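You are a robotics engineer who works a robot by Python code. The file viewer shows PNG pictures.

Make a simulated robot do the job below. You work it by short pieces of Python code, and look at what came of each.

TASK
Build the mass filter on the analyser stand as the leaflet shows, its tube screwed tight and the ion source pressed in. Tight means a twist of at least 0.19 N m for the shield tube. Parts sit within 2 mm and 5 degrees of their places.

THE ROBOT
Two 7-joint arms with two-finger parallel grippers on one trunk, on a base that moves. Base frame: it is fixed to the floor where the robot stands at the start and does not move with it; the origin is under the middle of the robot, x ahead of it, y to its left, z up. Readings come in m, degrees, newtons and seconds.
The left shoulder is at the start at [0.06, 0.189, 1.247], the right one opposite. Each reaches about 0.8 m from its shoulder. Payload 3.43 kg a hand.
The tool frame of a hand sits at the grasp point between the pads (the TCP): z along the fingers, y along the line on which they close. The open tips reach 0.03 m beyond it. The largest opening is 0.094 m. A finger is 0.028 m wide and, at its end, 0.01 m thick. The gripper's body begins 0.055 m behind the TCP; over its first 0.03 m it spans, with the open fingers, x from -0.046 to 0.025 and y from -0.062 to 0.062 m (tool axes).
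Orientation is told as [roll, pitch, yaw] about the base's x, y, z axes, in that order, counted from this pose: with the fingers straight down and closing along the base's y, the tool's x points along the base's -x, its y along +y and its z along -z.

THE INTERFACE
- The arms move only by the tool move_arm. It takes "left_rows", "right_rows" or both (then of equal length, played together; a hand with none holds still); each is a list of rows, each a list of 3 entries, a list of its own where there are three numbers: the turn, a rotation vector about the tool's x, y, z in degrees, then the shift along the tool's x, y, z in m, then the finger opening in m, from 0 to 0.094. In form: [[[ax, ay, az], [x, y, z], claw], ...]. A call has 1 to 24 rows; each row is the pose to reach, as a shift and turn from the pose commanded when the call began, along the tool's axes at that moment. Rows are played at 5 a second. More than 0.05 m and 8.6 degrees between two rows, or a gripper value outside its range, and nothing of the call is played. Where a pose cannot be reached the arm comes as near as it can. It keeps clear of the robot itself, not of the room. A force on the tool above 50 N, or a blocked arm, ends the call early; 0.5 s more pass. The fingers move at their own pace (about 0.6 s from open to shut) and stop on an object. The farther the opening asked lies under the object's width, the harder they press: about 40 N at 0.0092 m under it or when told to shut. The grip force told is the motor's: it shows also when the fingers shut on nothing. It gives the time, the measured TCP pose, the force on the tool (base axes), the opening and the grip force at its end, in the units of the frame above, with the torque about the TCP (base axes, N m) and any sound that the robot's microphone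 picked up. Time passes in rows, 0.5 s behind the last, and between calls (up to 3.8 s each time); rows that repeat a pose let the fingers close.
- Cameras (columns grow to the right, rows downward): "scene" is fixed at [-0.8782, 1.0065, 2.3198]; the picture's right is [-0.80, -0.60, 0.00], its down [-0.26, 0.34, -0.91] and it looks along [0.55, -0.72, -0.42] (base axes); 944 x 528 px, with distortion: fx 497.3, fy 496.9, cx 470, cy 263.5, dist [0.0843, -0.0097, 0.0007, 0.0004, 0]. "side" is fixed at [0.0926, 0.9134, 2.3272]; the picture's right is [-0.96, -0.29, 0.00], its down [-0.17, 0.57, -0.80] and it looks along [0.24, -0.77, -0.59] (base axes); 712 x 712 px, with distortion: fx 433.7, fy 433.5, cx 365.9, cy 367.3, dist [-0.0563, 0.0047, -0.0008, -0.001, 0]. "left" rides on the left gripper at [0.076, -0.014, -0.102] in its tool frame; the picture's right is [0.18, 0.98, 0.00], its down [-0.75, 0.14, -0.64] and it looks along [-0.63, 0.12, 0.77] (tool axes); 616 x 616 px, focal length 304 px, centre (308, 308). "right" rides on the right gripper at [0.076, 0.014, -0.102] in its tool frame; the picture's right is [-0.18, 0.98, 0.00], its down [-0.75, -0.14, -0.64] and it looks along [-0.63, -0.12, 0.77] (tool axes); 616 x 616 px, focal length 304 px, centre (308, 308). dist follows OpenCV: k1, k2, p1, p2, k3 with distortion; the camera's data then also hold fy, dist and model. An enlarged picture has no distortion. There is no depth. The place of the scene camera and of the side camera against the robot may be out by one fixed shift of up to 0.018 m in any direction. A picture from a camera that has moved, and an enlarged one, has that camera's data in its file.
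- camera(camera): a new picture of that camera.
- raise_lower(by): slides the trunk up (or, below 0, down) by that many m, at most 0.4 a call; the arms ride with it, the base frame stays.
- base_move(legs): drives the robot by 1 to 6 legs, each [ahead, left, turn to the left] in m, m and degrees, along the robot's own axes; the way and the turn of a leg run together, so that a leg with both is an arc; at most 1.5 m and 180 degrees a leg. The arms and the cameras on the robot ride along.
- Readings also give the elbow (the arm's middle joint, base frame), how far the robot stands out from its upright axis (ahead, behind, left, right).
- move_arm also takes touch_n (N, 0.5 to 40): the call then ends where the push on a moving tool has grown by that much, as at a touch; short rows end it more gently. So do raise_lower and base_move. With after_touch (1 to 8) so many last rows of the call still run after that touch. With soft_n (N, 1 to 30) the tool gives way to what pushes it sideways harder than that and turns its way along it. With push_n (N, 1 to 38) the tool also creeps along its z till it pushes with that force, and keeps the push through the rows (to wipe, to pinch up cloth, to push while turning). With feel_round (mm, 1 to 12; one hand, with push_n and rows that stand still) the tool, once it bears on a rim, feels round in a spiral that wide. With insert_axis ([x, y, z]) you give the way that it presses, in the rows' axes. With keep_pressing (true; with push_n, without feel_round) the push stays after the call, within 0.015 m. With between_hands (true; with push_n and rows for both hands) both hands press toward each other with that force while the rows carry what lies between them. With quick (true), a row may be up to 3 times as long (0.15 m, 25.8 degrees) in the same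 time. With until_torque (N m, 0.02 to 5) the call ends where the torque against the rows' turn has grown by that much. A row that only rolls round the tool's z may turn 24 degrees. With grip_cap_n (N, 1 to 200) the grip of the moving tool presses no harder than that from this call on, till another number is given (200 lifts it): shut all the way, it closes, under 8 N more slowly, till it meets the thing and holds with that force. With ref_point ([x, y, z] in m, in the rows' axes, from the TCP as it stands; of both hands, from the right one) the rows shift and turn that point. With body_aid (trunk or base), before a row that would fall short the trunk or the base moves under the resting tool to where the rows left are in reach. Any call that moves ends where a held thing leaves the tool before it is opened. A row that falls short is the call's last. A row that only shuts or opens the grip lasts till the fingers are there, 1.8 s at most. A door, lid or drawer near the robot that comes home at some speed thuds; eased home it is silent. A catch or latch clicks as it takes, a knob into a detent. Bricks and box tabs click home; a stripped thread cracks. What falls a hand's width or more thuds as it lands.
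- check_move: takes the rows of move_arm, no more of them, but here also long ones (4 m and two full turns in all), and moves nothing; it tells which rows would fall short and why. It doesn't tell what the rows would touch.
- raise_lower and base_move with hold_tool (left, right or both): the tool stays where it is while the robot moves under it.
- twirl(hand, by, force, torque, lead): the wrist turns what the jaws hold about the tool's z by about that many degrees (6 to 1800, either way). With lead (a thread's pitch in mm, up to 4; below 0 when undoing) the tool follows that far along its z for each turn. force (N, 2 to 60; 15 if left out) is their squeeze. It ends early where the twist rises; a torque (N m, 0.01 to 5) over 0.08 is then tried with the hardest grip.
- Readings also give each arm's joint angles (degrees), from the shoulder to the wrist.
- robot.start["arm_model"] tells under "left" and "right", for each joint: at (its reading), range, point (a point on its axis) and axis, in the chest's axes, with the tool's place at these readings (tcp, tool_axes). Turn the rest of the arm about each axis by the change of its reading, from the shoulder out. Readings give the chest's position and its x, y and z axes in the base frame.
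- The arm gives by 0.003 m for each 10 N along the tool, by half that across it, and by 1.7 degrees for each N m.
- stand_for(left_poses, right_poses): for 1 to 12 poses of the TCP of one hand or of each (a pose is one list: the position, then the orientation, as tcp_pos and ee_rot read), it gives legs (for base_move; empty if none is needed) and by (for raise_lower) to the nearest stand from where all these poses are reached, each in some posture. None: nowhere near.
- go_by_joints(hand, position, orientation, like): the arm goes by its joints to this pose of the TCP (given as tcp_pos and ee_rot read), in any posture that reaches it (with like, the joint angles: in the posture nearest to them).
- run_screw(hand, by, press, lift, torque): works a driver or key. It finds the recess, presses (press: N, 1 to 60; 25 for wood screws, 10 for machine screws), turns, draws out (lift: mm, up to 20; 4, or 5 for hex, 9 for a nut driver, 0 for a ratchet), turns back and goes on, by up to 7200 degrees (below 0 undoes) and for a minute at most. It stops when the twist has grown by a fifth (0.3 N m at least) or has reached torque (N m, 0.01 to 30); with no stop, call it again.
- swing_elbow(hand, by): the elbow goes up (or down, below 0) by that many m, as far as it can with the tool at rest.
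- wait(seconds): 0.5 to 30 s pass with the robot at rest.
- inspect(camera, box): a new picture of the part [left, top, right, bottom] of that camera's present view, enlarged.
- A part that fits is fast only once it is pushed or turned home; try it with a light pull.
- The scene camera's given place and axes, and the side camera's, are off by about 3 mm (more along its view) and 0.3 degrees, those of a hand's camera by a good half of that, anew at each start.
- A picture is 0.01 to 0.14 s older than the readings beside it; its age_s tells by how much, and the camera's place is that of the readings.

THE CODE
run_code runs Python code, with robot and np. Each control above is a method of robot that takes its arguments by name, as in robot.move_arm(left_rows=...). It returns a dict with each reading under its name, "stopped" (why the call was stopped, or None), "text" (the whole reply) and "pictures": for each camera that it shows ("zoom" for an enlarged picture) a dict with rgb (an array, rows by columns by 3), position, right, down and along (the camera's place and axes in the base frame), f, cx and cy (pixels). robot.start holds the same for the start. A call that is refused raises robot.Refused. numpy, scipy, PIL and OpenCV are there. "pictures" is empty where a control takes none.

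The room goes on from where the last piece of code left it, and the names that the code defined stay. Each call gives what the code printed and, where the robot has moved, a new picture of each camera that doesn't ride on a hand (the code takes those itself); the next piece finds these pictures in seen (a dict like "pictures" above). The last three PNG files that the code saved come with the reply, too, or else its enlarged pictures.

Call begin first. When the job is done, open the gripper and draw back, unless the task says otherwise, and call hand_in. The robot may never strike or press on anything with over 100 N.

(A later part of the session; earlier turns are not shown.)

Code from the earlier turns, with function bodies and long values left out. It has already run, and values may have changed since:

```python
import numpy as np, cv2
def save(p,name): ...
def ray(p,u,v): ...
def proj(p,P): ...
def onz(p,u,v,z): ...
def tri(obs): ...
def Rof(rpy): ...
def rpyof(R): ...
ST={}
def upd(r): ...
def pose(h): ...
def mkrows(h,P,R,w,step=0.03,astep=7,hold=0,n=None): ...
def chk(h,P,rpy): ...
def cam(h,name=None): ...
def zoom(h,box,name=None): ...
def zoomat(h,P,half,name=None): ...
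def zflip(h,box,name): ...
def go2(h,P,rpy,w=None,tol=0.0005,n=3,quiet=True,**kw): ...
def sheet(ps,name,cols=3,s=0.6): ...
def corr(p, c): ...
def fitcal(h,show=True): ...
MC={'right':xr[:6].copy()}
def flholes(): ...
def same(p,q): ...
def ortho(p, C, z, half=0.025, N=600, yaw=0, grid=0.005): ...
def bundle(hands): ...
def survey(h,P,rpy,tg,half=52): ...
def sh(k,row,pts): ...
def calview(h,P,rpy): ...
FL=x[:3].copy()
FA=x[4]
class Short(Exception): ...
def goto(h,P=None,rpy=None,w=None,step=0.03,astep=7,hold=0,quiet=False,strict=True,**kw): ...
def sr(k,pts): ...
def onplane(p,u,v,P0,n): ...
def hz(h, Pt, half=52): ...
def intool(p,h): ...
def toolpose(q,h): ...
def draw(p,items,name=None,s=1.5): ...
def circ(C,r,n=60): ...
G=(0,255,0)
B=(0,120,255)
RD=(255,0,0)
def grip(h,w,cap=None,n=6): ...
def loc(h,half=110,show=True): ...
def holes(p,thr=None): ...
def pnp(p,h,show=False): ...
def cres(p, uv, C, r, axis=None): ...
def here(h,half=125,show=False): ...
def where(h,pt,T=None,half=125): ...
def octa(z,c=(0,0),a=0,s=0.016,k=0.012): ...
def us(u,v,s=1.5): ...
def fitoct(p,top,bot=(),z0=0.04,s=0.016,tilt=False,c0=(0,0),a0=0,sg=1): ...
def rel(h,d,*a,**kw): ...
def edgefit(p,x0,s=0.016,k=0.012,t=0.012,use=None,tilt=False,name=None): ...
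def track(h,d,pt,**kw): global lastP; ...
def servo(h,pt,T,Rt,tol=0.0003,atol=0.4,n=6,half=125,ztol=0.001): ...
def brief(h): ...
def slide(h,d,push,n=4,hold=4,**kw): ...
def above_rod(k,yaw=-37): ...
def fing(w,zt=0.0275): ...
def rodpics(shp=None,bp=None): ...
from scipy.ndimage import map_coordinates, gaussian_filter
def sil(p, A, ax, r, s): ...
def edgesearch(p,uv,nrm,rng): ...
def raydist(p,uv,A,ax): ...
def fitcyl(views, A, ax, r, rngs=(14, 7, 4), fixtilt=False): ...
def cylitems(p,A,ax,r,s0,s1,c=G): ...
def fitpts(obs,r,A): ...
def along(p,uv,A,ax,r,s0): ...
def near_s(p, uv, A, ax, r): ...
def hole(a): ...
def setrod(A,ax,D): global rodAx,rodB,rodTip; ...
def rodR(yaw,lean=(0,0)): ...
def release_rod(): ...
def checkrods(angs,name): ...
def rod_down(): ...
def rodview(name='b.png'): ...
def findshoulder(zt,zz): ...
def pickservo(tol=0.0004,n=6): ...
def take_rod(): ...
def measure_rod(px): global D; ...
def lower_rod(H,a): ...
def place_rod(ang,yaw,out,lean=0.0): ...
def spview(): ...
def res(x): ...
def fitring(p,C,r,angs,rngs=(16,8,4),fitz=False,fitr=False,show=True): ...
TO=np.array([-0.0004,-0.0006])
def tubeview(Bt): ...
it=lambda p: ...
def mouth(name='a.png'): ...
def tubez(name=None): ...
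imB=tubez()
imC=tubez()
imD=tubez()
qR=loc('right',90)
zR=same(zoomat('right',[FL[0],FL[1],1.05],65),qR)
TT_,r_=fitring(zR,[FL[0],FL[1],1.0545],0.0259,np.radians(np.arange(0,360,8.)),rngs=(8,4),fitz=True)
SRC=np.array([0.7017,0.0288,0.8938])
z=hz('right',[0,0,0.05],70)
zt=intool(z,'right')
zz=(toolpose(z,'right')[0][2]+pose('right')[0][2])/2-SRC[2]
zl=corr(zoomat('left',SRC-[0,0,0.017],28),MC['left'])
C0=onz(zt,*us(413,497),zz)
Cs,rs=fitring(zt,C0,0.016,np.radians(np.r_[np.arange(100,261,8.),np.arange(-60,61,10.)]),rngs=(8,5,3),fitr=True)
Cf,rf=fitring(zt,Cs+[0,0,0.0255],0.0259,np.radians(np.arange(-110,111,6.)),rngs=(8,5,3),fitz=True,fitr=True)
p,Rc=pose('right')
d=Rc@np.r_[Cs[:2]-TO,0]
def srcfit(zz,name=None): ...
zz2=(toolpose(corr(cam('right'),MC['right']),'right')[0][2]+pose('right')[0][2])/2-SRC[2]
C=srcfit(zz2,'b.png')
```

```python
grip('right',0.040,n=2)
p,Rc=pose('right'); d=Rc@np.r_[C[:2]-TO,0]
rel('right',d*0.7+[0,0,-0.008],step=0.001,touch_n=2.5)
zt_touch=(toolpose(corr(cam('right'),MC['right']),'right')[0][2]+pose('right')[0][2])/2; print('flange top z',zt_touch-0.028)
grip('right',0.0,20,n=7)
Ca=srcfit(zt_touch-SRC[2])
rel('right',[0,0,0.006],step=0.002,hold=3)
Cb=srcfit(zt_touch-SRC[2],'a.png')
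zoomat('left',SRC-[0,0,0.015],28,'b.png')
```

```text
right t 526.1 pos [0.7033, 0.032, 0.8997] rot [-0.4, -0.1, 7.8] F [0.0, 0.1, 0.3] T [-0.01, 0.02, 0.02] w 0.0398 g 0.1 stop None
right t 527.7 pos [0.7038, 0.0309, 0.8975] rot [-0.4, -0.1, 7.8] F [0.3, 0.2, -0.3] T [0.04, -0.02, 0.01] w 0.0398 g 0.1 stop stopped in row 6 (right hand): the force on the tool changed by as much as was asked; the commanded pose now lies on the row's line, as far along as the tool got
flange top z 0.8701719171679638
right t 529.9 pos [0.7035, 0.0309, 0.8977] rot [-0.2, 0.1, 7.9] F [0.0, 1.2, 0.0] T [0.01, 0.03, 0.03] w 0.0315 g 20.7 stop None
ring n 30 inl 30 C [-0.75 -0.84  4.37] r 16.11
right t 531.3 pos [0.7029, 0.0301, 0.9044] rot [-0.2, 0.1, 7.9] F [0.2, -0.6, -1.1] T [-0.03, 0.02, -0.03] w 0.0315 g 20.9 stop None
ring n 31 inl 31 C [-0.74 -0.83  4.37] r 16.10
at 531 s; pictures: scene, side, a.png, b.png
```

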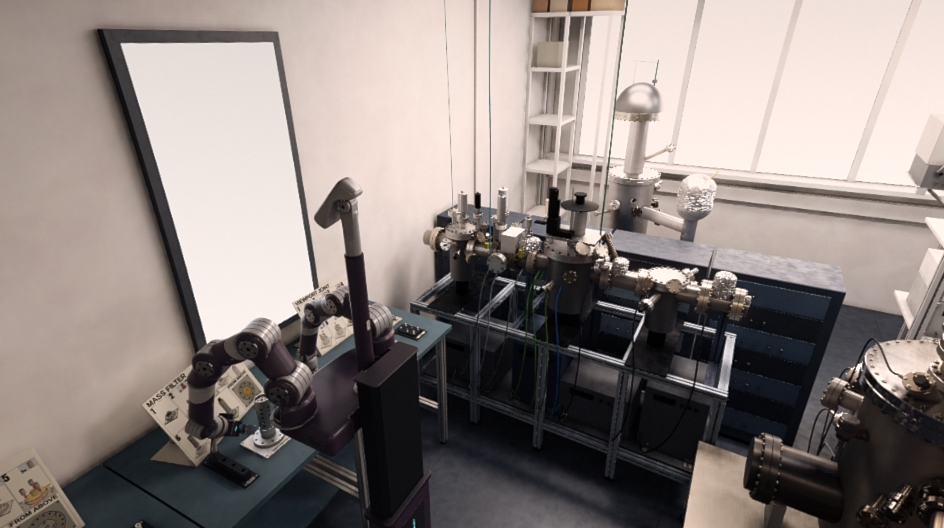

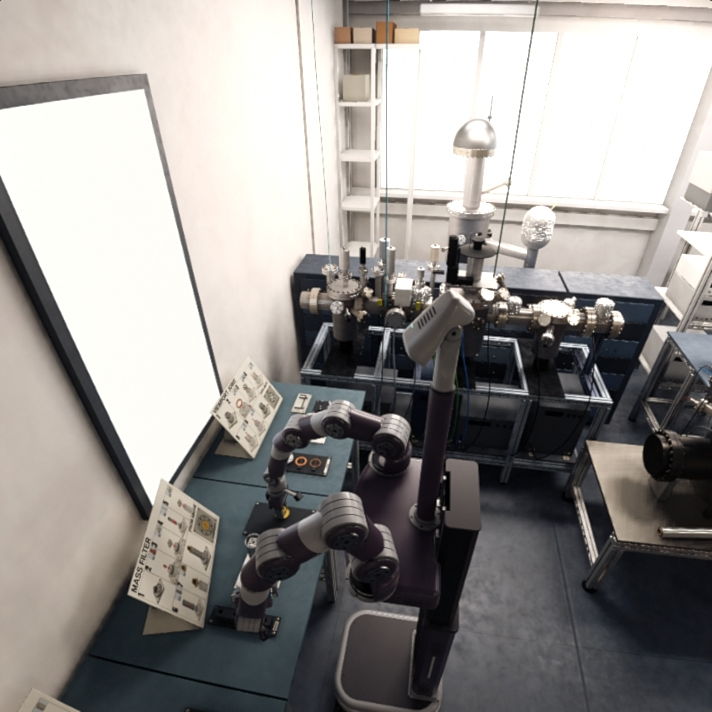

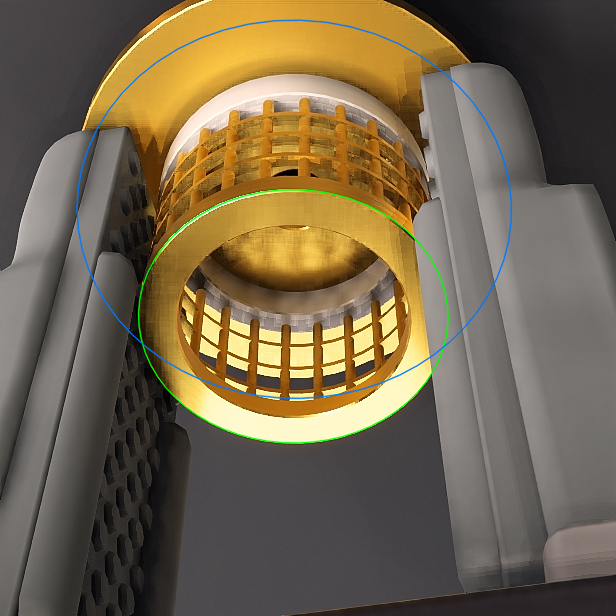

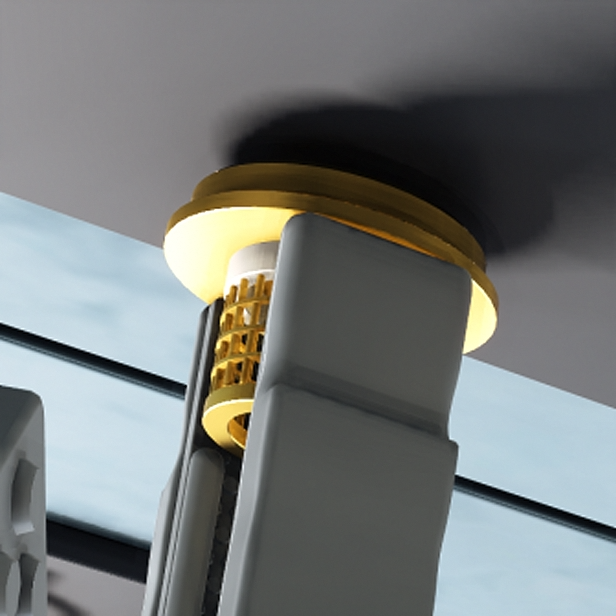

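```python
goto('right',[0.70,0.04,1.0],[0,0,8],step=0.02,quiet=True)
goto('right',[0.685,0.15,1.125],[0,0,8],step=0.02,quiet=True)
assert ST['right_width']>0.03
goto('right',[FL[0],FL[1],1.115],[0,0,8],step=0.015,quiet=True)
goto('left',[0.592,0.392,1.075],[0,-46,-58],hold=1)
sB=np.array([-0.0007,-0.0008,0.0383])
servo('right',sB,[TT_[0],TT_[1],1.064],[0,0,8],tol=0.0008,half=90,n=3)
def srcview(name='a.png'):
    qL=loc('left',70); qR=loc('right',90); tp,tR=toolpose(qR,'right'); P=tp+tR@sB
    zL=same(zoomat('left',[FL[0],FL[1],1.062],42),qL); zR=same(hz('right',[0,0,0.03],75),qR)
    it=[(circ(P,0.023),RD),(circ(P+[0,0,0.0093],0.0259),B),(circ(P+[0,0,0.0063],0.0259),B),(circ(TT_,0.0259),G),(circ(P+[0,0,0.0339],0.0161),G)]
    sheet([draw(zL,it),draw(zR,it)],name,2,1); print('spigot bottom',P,((P-TT_)*1000).round(2)); return zL,zR,tp,tR
zL,zR,tp,tR=srcview()
```

```text
left t 538.2 pos [0.5917, 0.3923, 1.0739] rot [-0.3, -46.0, -57.9] F [-0.5, -0.1, 0.1] T [0.01, 0.0, 0.01] w 0.0939 g 0.1 stop None
  err mm [  3.63   1.34 -15.01] deg [-0.3   0.03 -0.35]
  err mm [-1.01 -0.23  1.22] deg [ 0.25 -0.    0.07]
  err mm [-0.58 -0.02 -0.54] deg [ 0.19 -0.04  0.  ]
pnp left n 6 rms mm 0.012 shift [-1.49  0.32  1.58] deg [-0.02  0.03 -0.01]
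pnp right n 5 rms mm 0.017 shift [-0.31 -0.83  1.47] deg [ 0.    0.   -0.02]
spigot bottom [0.6723 0.2628 1.0645] [ 0.59  0.   10.43]
at 540 s; pictures: scene, side, a.png
```

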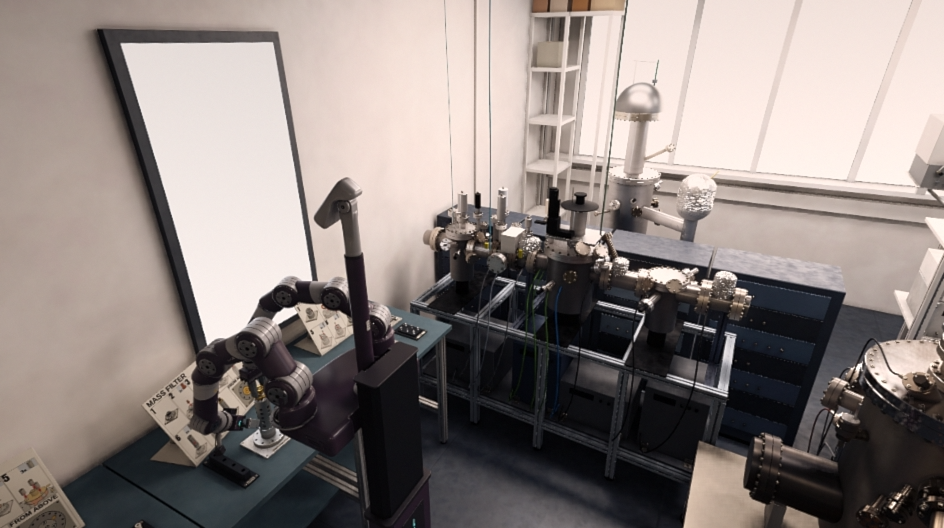

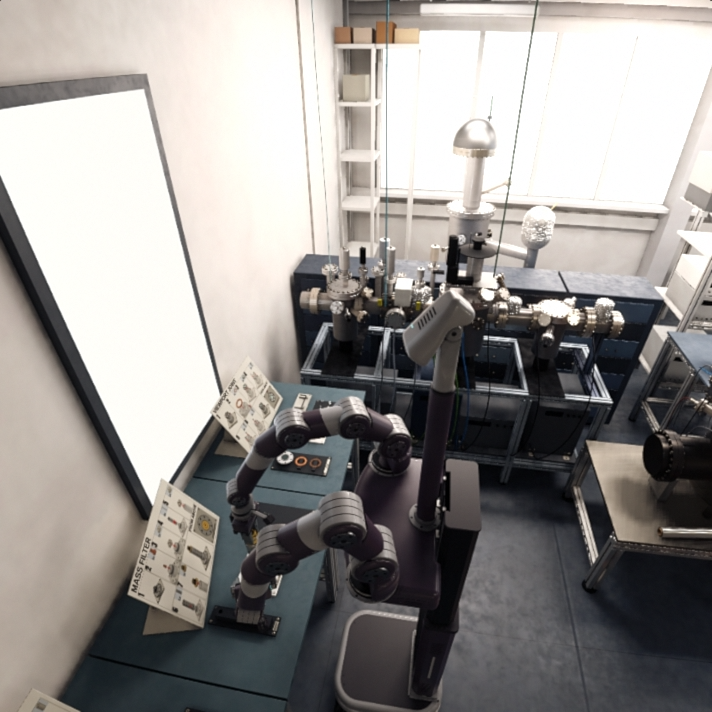

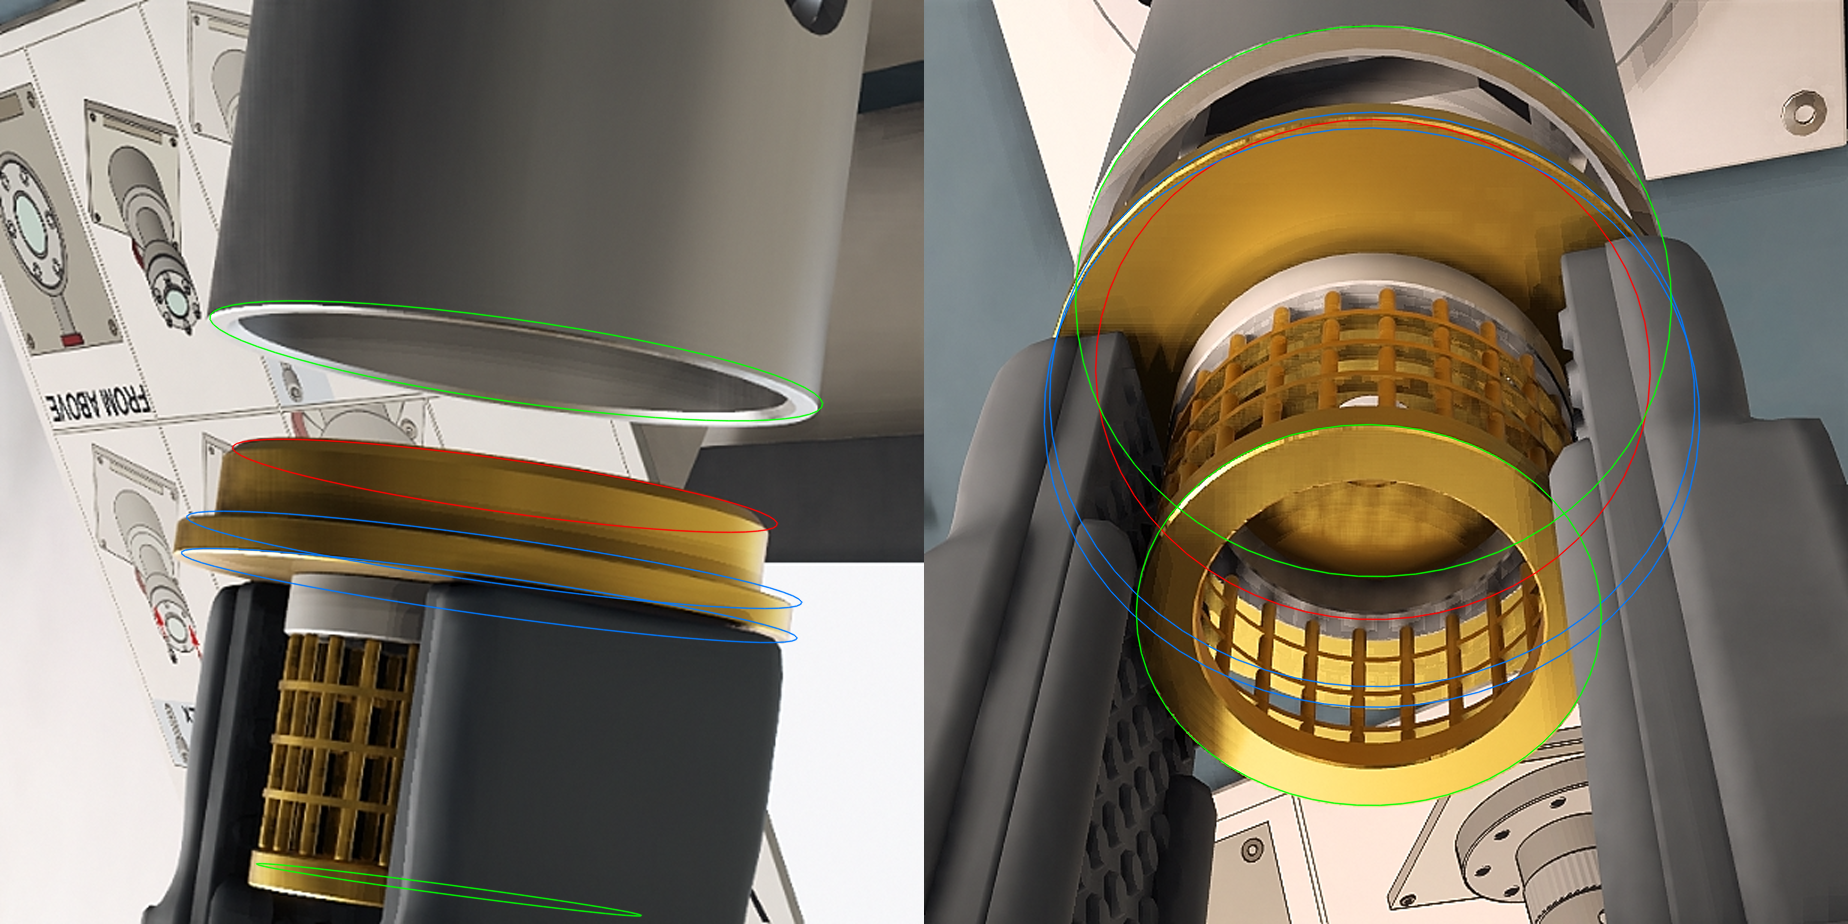

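```python
sB=np.array([0.0001,-0.0007,0.0381])
servo('right',sB,[TT_[0],TT_[1],1.057],[0,0,8],tol=0.00035,half=90,n=10,atol=0.6)
r=rel('right',[0,0,-0.011],step=0.001,touch_n=5)
zL,zR,tp,tR=srcview()
```

```text
err mm [ 0.22 -0.01 -7.75] deg [ 0.19 -0.04  0.  ]
  err mm [-0.16 -0.83  0.33] deg [ 0.19 -0.03 -0.02]
  err mm [0.43 0.56 0.26] deg [ 0.15 -0.07 -0.01]
  err mm [-0.71 -0.55 -0.61] deg [ 0.24 -0.12  0.01]
  err mm [ 0.75  0.25 -0.24] deg [ 0.18 -0.04 -0.02]
  err mm [ 0.76  0.24 -0.36] deg [ 0.18 -0.06 -0.01]
  err mm [ 0.51 -0.08 -0.15] deg [ 0.19 -0.06  0.02]
  err mm [-0.29 -0.24 -0.06] deg [ 0.24 -0.03 -0.01]
  err mm [-0.43 -0.19  0.08] deg [ 0.25 -0.02 -0.01]
  err mm [-0.77  0.72  0.25] deg [ 0.21 -0.14 -0.03]
  err mm [-0.2  -0.11  0.57] deg [ 0.19 -0.07  0.02]
right t 547.1 pos [0.6727, 0.2636, 1.0858] rot [-0.1, 0.2, 8.0] F [-0.6, -0.8, 0.7] T [0.04, 0.05, 0.02] w 0.0315 g 20.6 stop stopped in row 11 (right hand): the force on the tool changed by as much as was asked; the commanded pose now lies on the row's line, as far along as the tool got
    ['heard: snap']
pnp left n 6 rms mm 0.019 shift [-1.35  0.23  1.56] deg [-0.03  0.02 -0.02]
pnp right n 5 rms mm 0.017 shift [-0.1  -0.1   0.87] deg [-0.03  0.02 -0.1 ]
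spigot bottom [0.6716 0.2623 1.0483] [-0.16 -0.47 -5.83]
at 547 s; pictures: scene, side, a.png
```

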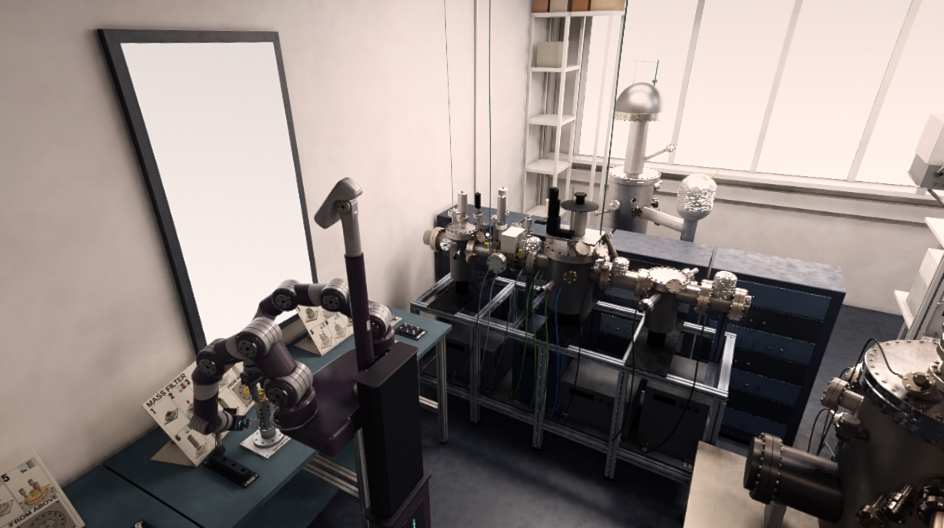

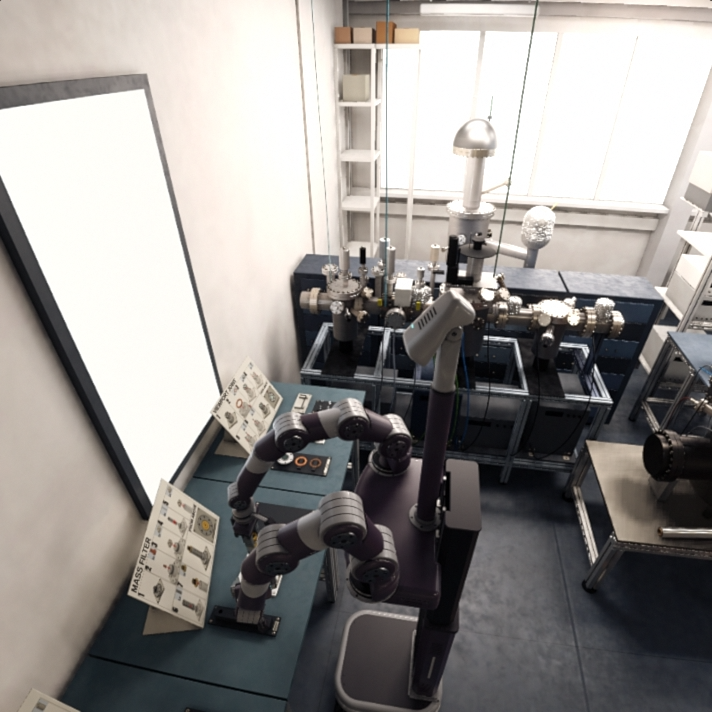

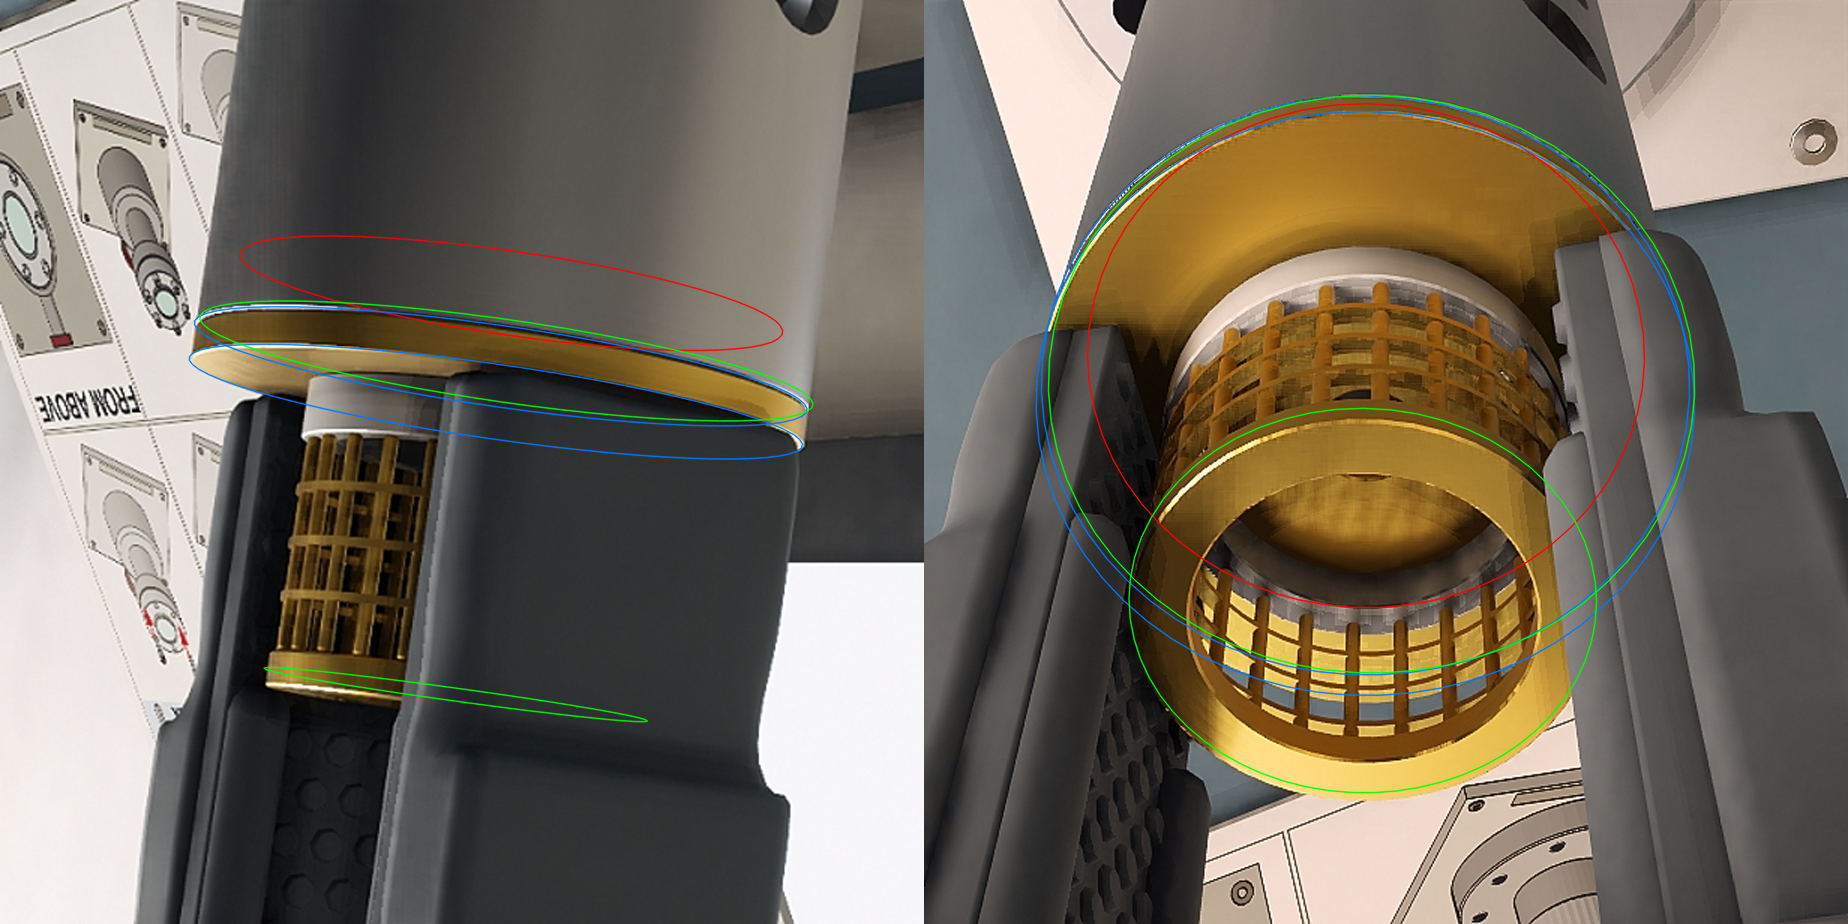

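```python
slide('right',[0,0,0],15,n=1,hold=8)
P1,_,_,_=where('right',sB,TT_,half=90)
r=rel('right',[0,0,0.004],step=0.001)
upd(robot.wait(seconds=0.6)); print(ST['right_mean force'])
P2,_,_,_=where('right',sB,TT_,half=90)
if ST['right_mean force'][2]>-3:
    r=rel('right',[0,0,0.003],step=0.0003,touch_n=float(max(1.0,3.5+ST['right_mean force'][2])))
    upd(robot.wait(seconds=0.6)); print(ST['right_mean force'])
    P3,_,_,_=where('right',sB,TT_,half=90)
zoomat('left',[FL[0],FL[1],1.062],42,'a.png')
```

```text
right t 549.1 pos [0.6728, 0.2636, 1.0856] rot [-0.1, 0.2, 8.0] F [-3.0, -4.0, 12.6] T [0.01, 0.14, -0.03] w 0.0315 g 20.5 stop None
  point [0.6717 0.2623 1.0481] off axis mm [-0.01 -0.41] rpy [0.01 0.07 8.04]
right t 550.1 pos [0.6728, 0.2636, 1.0856] rot [-0.1, 0.2, 8.0] F [-4.3, -3.6, 4.6] T [0.08, 0.0, 0.0] w 0.0315 g 20.0 stop None
[-4.11, -3.55, 4.82]
  point [0.6717 0.2623 1.0481] off axis mm [-0.02 -0.43] rpy [0.02 0.1  8.02]
right t 552.9 pos [0.6727, 0.2636, 1.0856] rot [-0.1, 0.2, 8.0] F [1.0, -3.7, -2.2] T [0.08, -0.06, 0.01] w 0.0315 g 20.3 stop None
[0.66, -2.97, -2.46]
  point [0.6717 0.2623 1.0481] off axis mm [-0.05 -0.45] rpy [0.01 0.06 7.99]
at 554 s; pictures: scene, side, a.png
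```

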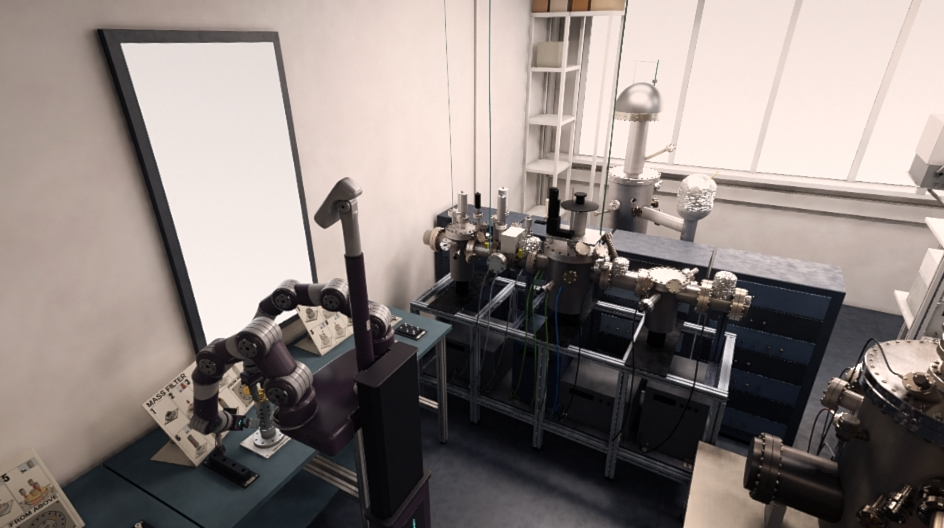

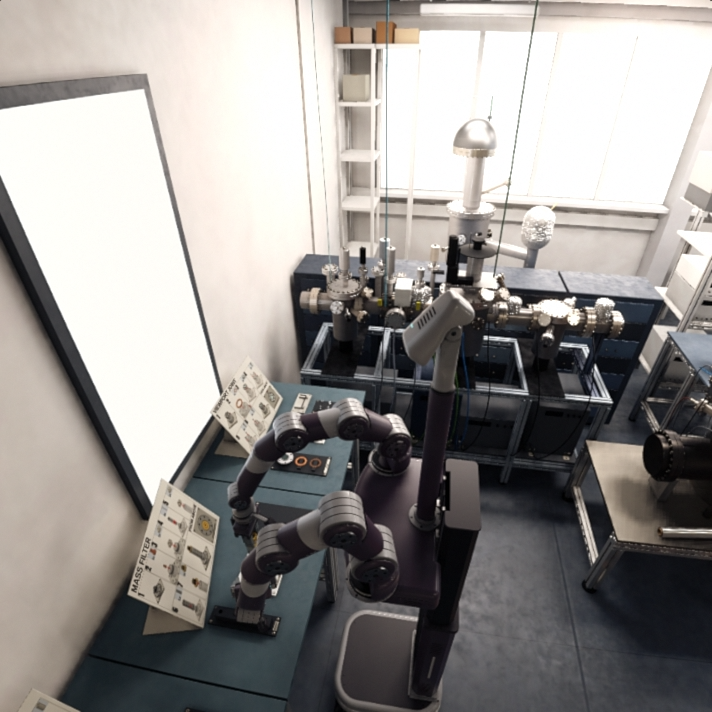

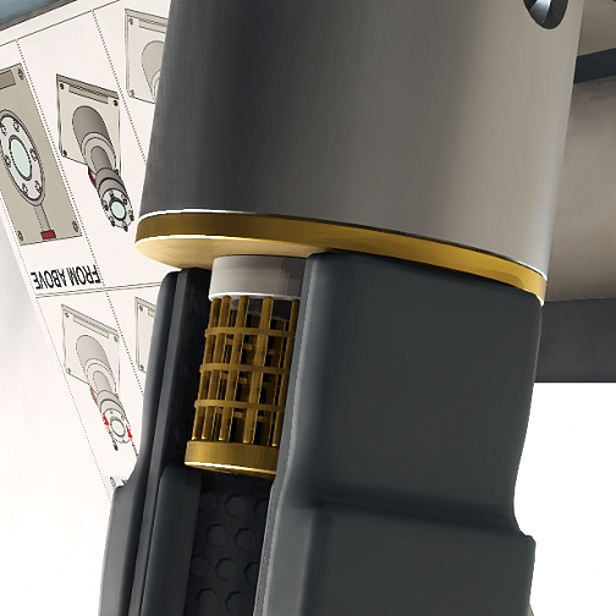

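```python
slide('right',[0,0,0],12,n=1,hold=6)
rel('right',[0,0,0.004],step=0.001)
grip('right',0.06,n=4)
rel('right',[0,0,0.06],step=0.008)
qL=loc('left',70); zL=same(zoomat('left',[FL[0],FL[1],0.985],112),qL)
up=np.array([0,0,1.]); A0=np.array([FL[0],FL[1],0.9])
a=draw(zL,cylitems(zL,A0,up,0.0259,0.024,0.1573)+cylitems(zL,A0,up,0.016,0.1573,0.1835,B))
qR=loc('right',90); zR=same(zoomat('right',[FL[0],FL[1],1.065],70),qR)
Cq,_=fitring(zR,[FL[0],FL[1],1.0835],0.016,np.radians(np.arange(0,360,8.)),rngs=(8,4),fitz=True); print((Cq-FL)*1000)
b=draw(zR,[(circ(Cq,0.016),G)]); sheet([a,b],'a.png',2,1)
imE=tubez(); sheet([imD[120:680],imE[120:680]],'b.png',2,1)
```

```text
right t 555.1 pos [0.6727, 0.2637, 1.0856] rot [-0.1, 0.1, 8.0] F [-1.3, -5.7, 11.7] T [-0.01, 0.07, -0.01] w 0.0315 g 20.7 stop None
right t 556.0 pos [0.6727, 0.2636, 1.0856] rot [-0.1, 0.1, 8.0] F [0.5, -3.7, 1.4] T [0.03, -0.01, 0.04] w 0.0315 g 20.1 stop None
right t 557.6 pos [0.673, 0.2641, 1.0858] rot [-0.1, 0.2, 8.0] F [0.7, 0.8, -0.6] T [0.0, -0.02, -0.05] w 0.0598 g 0.2 stop None
right t 559.8 pos [0.673, 0.2659, 1.1449] rot [-0.1, 0.2, 8.0] F [0.0, -0.8, -0.3] T [0.0, -0.01, 0.03] w 0.0598 g 0.0 stop None
pnp left n 6 rms mm 0.018 shift [-1.01 -0.1   1.46] deg [ 0.02 -0.02  0.03]
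pnp right n 5 rms mm 0.015 shift [-0.24 -0.61  0.7 ] deg [-0.    0.03 -0.04]
ring n 44 inl 37 C [ 672.47  262.52 1081.84] r 16.00
[  0.9638  -0.1136 203.7729]
at 560 s; pictures: scene, side, a.png, b.png
```

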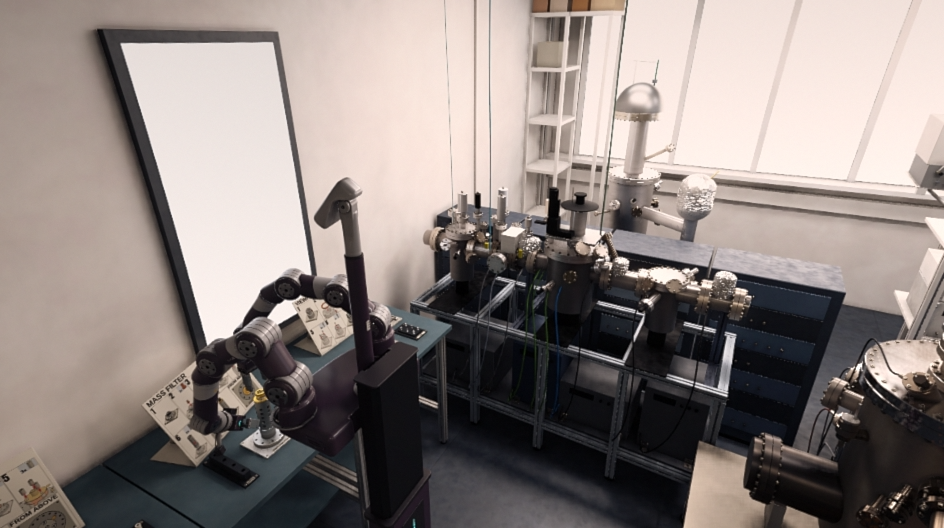

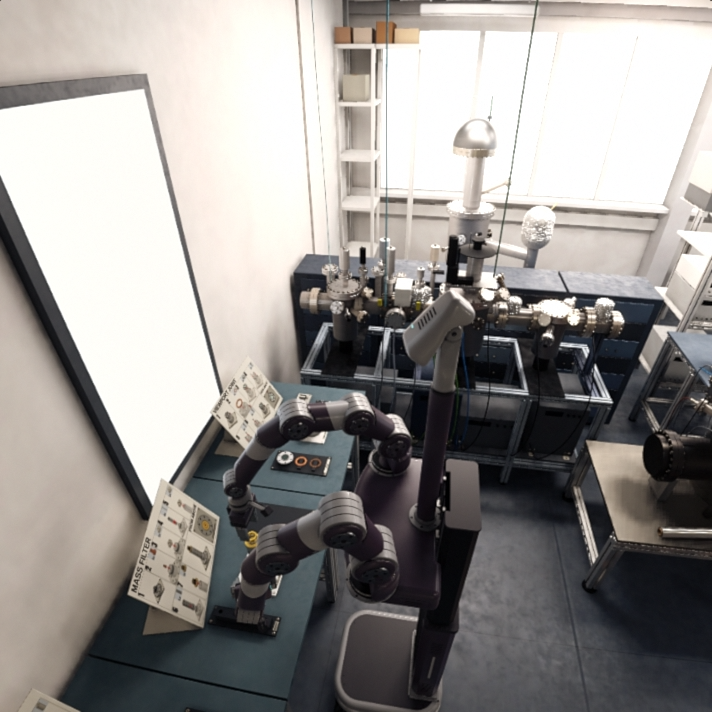

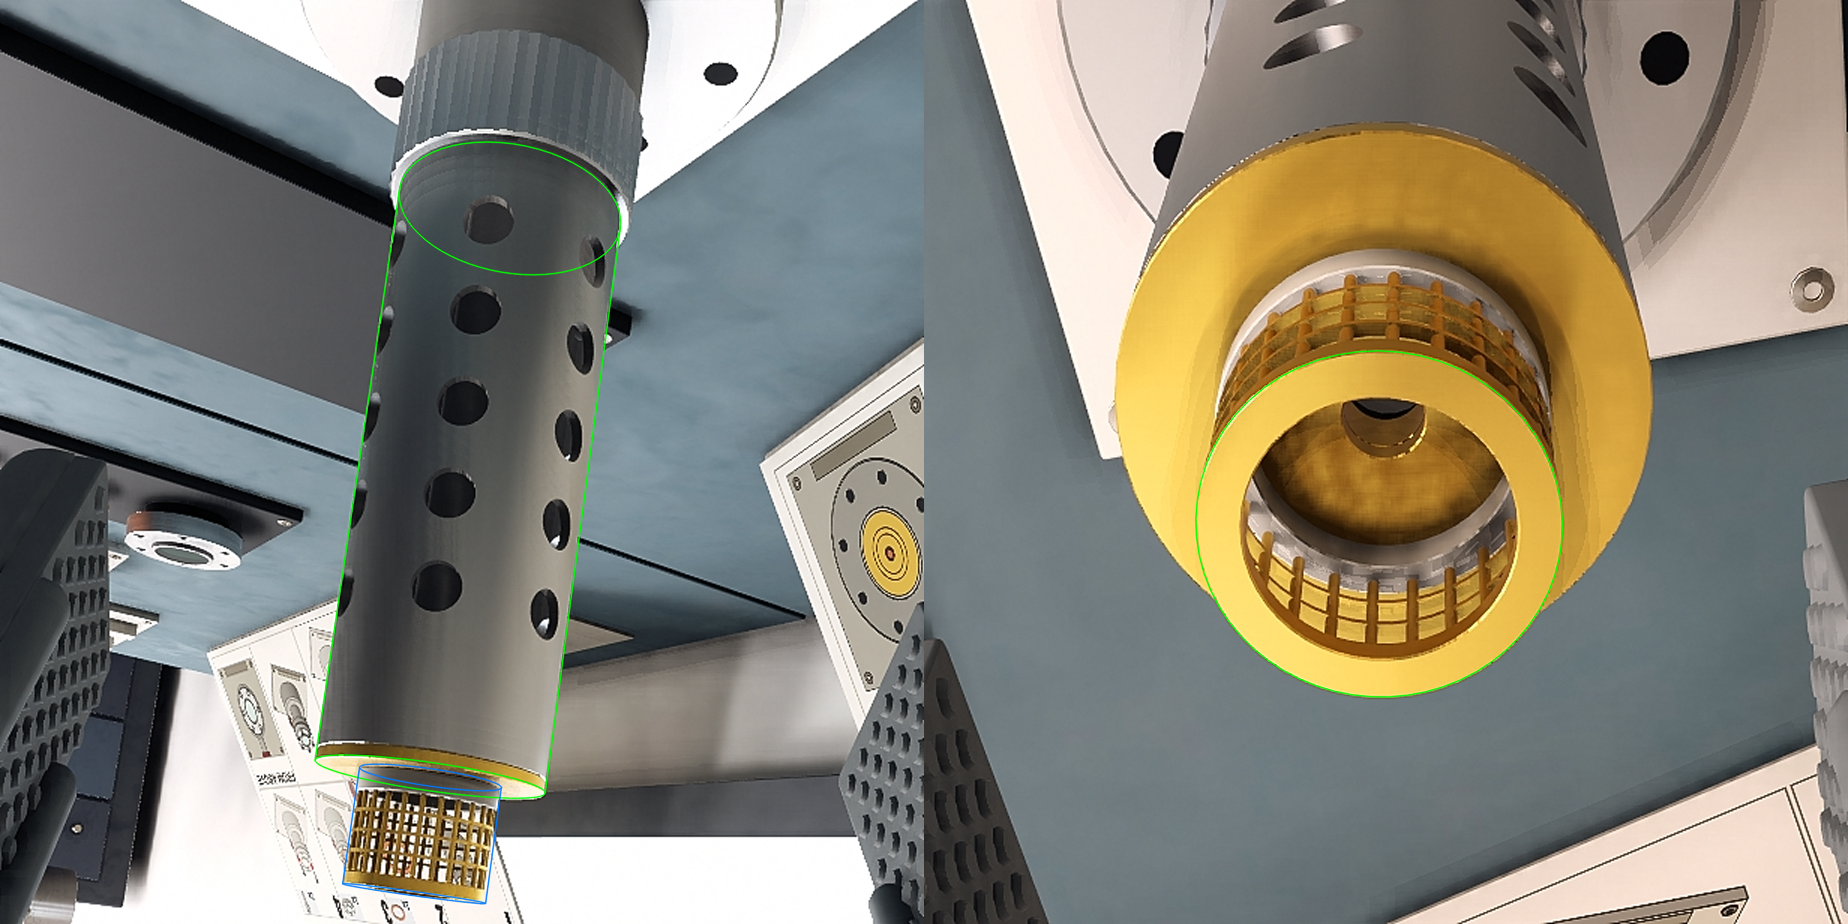

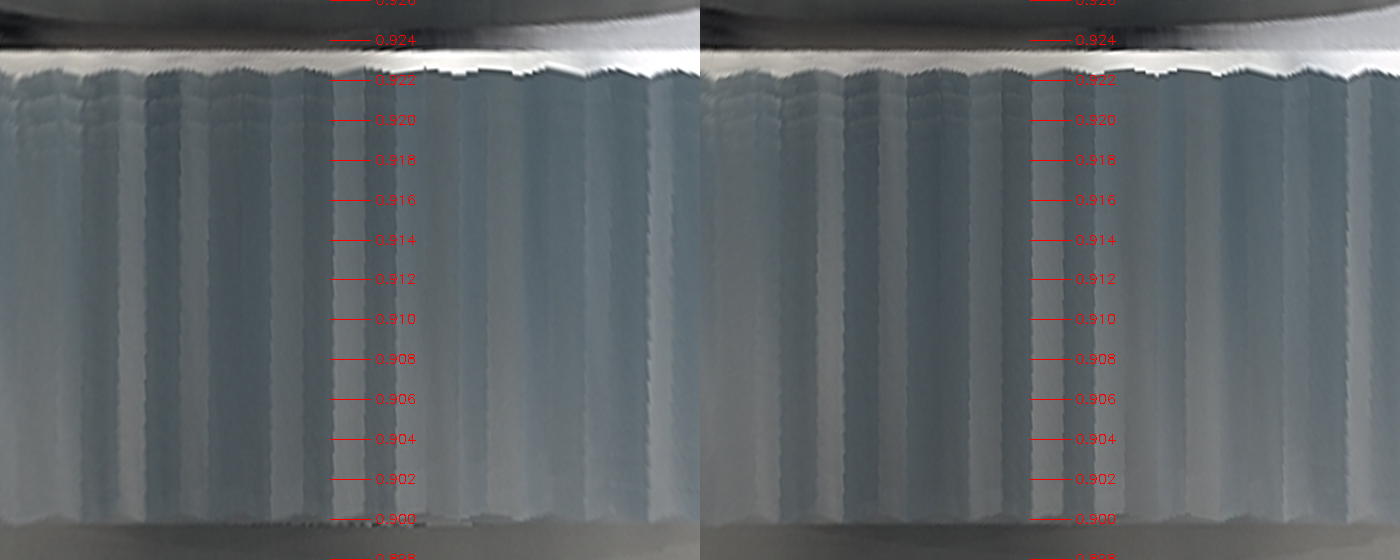

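```python
goto('right',[0.66,0.22,1.19],[0,0,8],w=0.094,quiet=True)
goto('right',[0.60,0.0,1.25],[0,0,8])
goto('left',[0.585,0.43,1.15],[0,-15,-35],w=0.094,quiet=True)
goto('left',[0.55,0.52,1.27],[0,0,8])
upd(robot.wait(seconds=2)); brief('right'); brief('left')
zoom('side',[190,470,330,650],'a.png'); zoom('scene',[135,330,335,490],'b.png')
```

```text
right t 563.0 pos [0.5984, 0.0011, 1.2519] rot [0.1, -0.1, 8.0] F [-0.1, 0.6, -0.5] T [-0.01, 0.02, 0.02] w 0.0937 g 0.1 stop None
left t 567.0 pos [0.5495, 0.5213, 1.271] rot [0.1, -0.1, 8.3] F [0.2, 0.0, 0.2] T [0.02, 0.04, 0.03] w 0.0939 g 0.0 stop None
right t 569.0 pos [0.5981, 0.0013, 1.2519] rot [0.0, 0.0, 8.0] F [0.7, -0.2, 0.2] T [0.03, 0.01, -0.01] w 0.0937 g 0.1 stop None
left t 569.0 pos [0.5495, 0.5211, 1.2709] rot [0.2, -0.1, 8.2] F [-0.2, -1.0, -0.8] T [0.02, 0.0, -0.01] w 0.0939 g 0.0 stop None
at 569 s; pictures: scene, side, a.png, b.png
```

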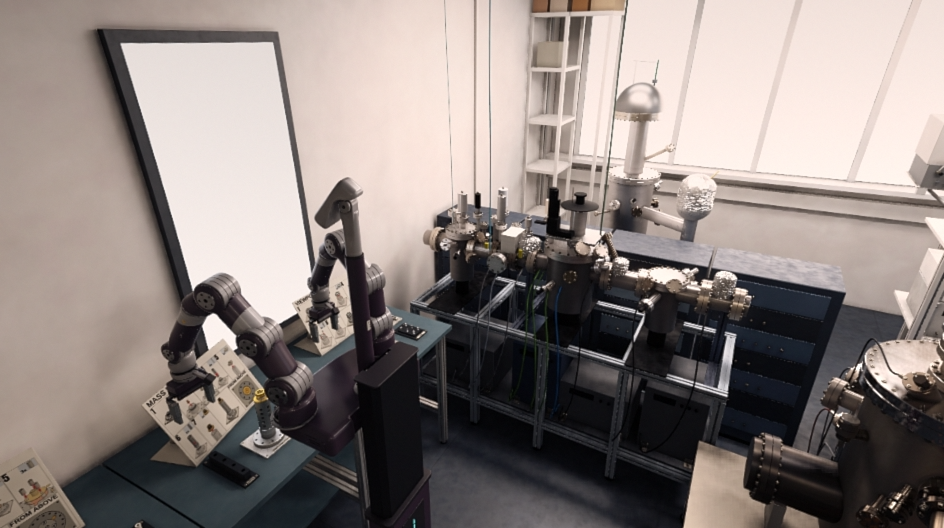

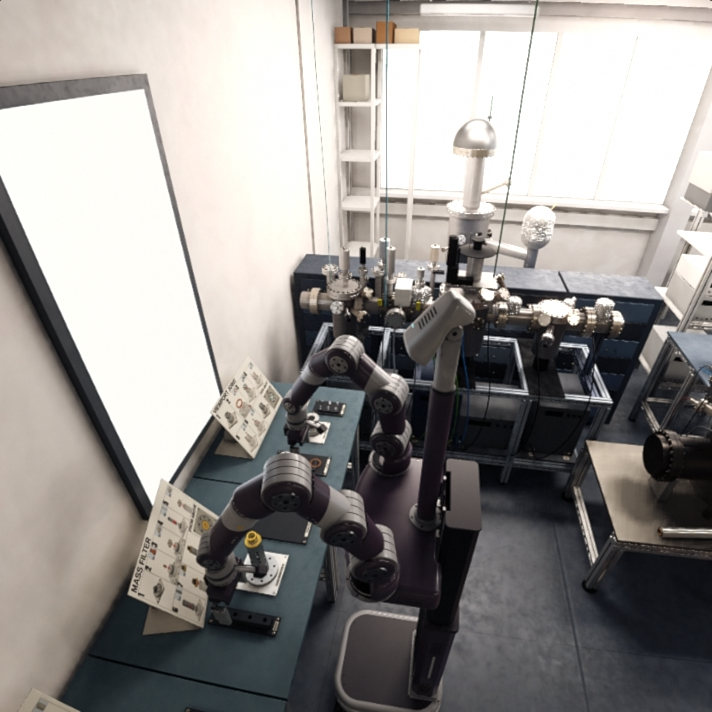

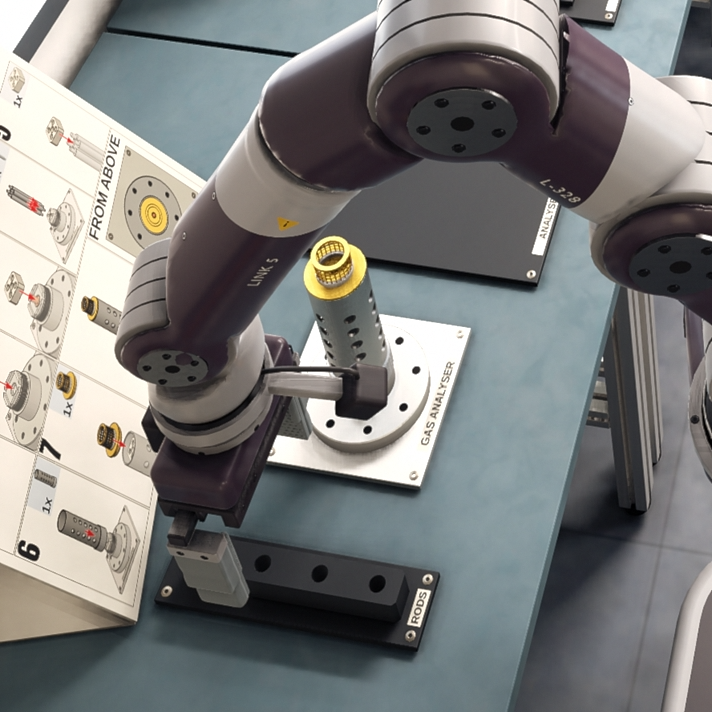

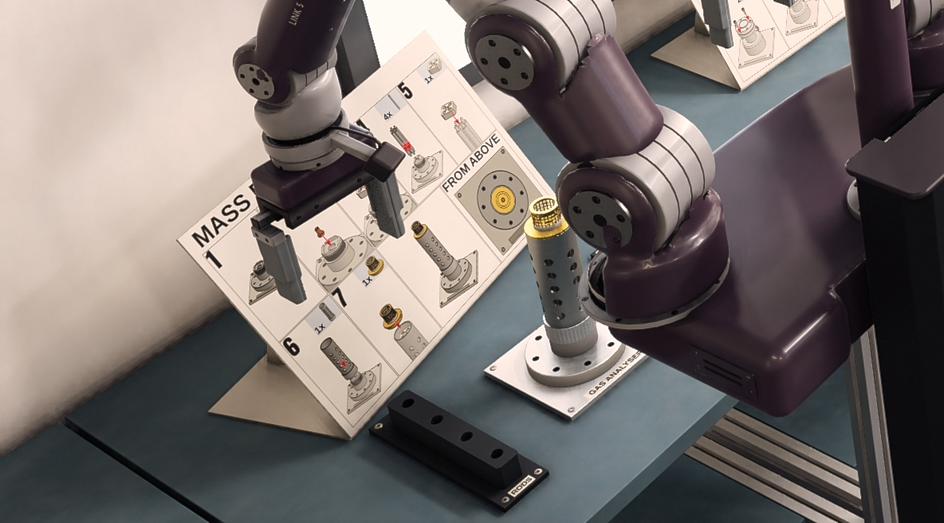

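Request:
hand_in()

```text
Handed in.
```

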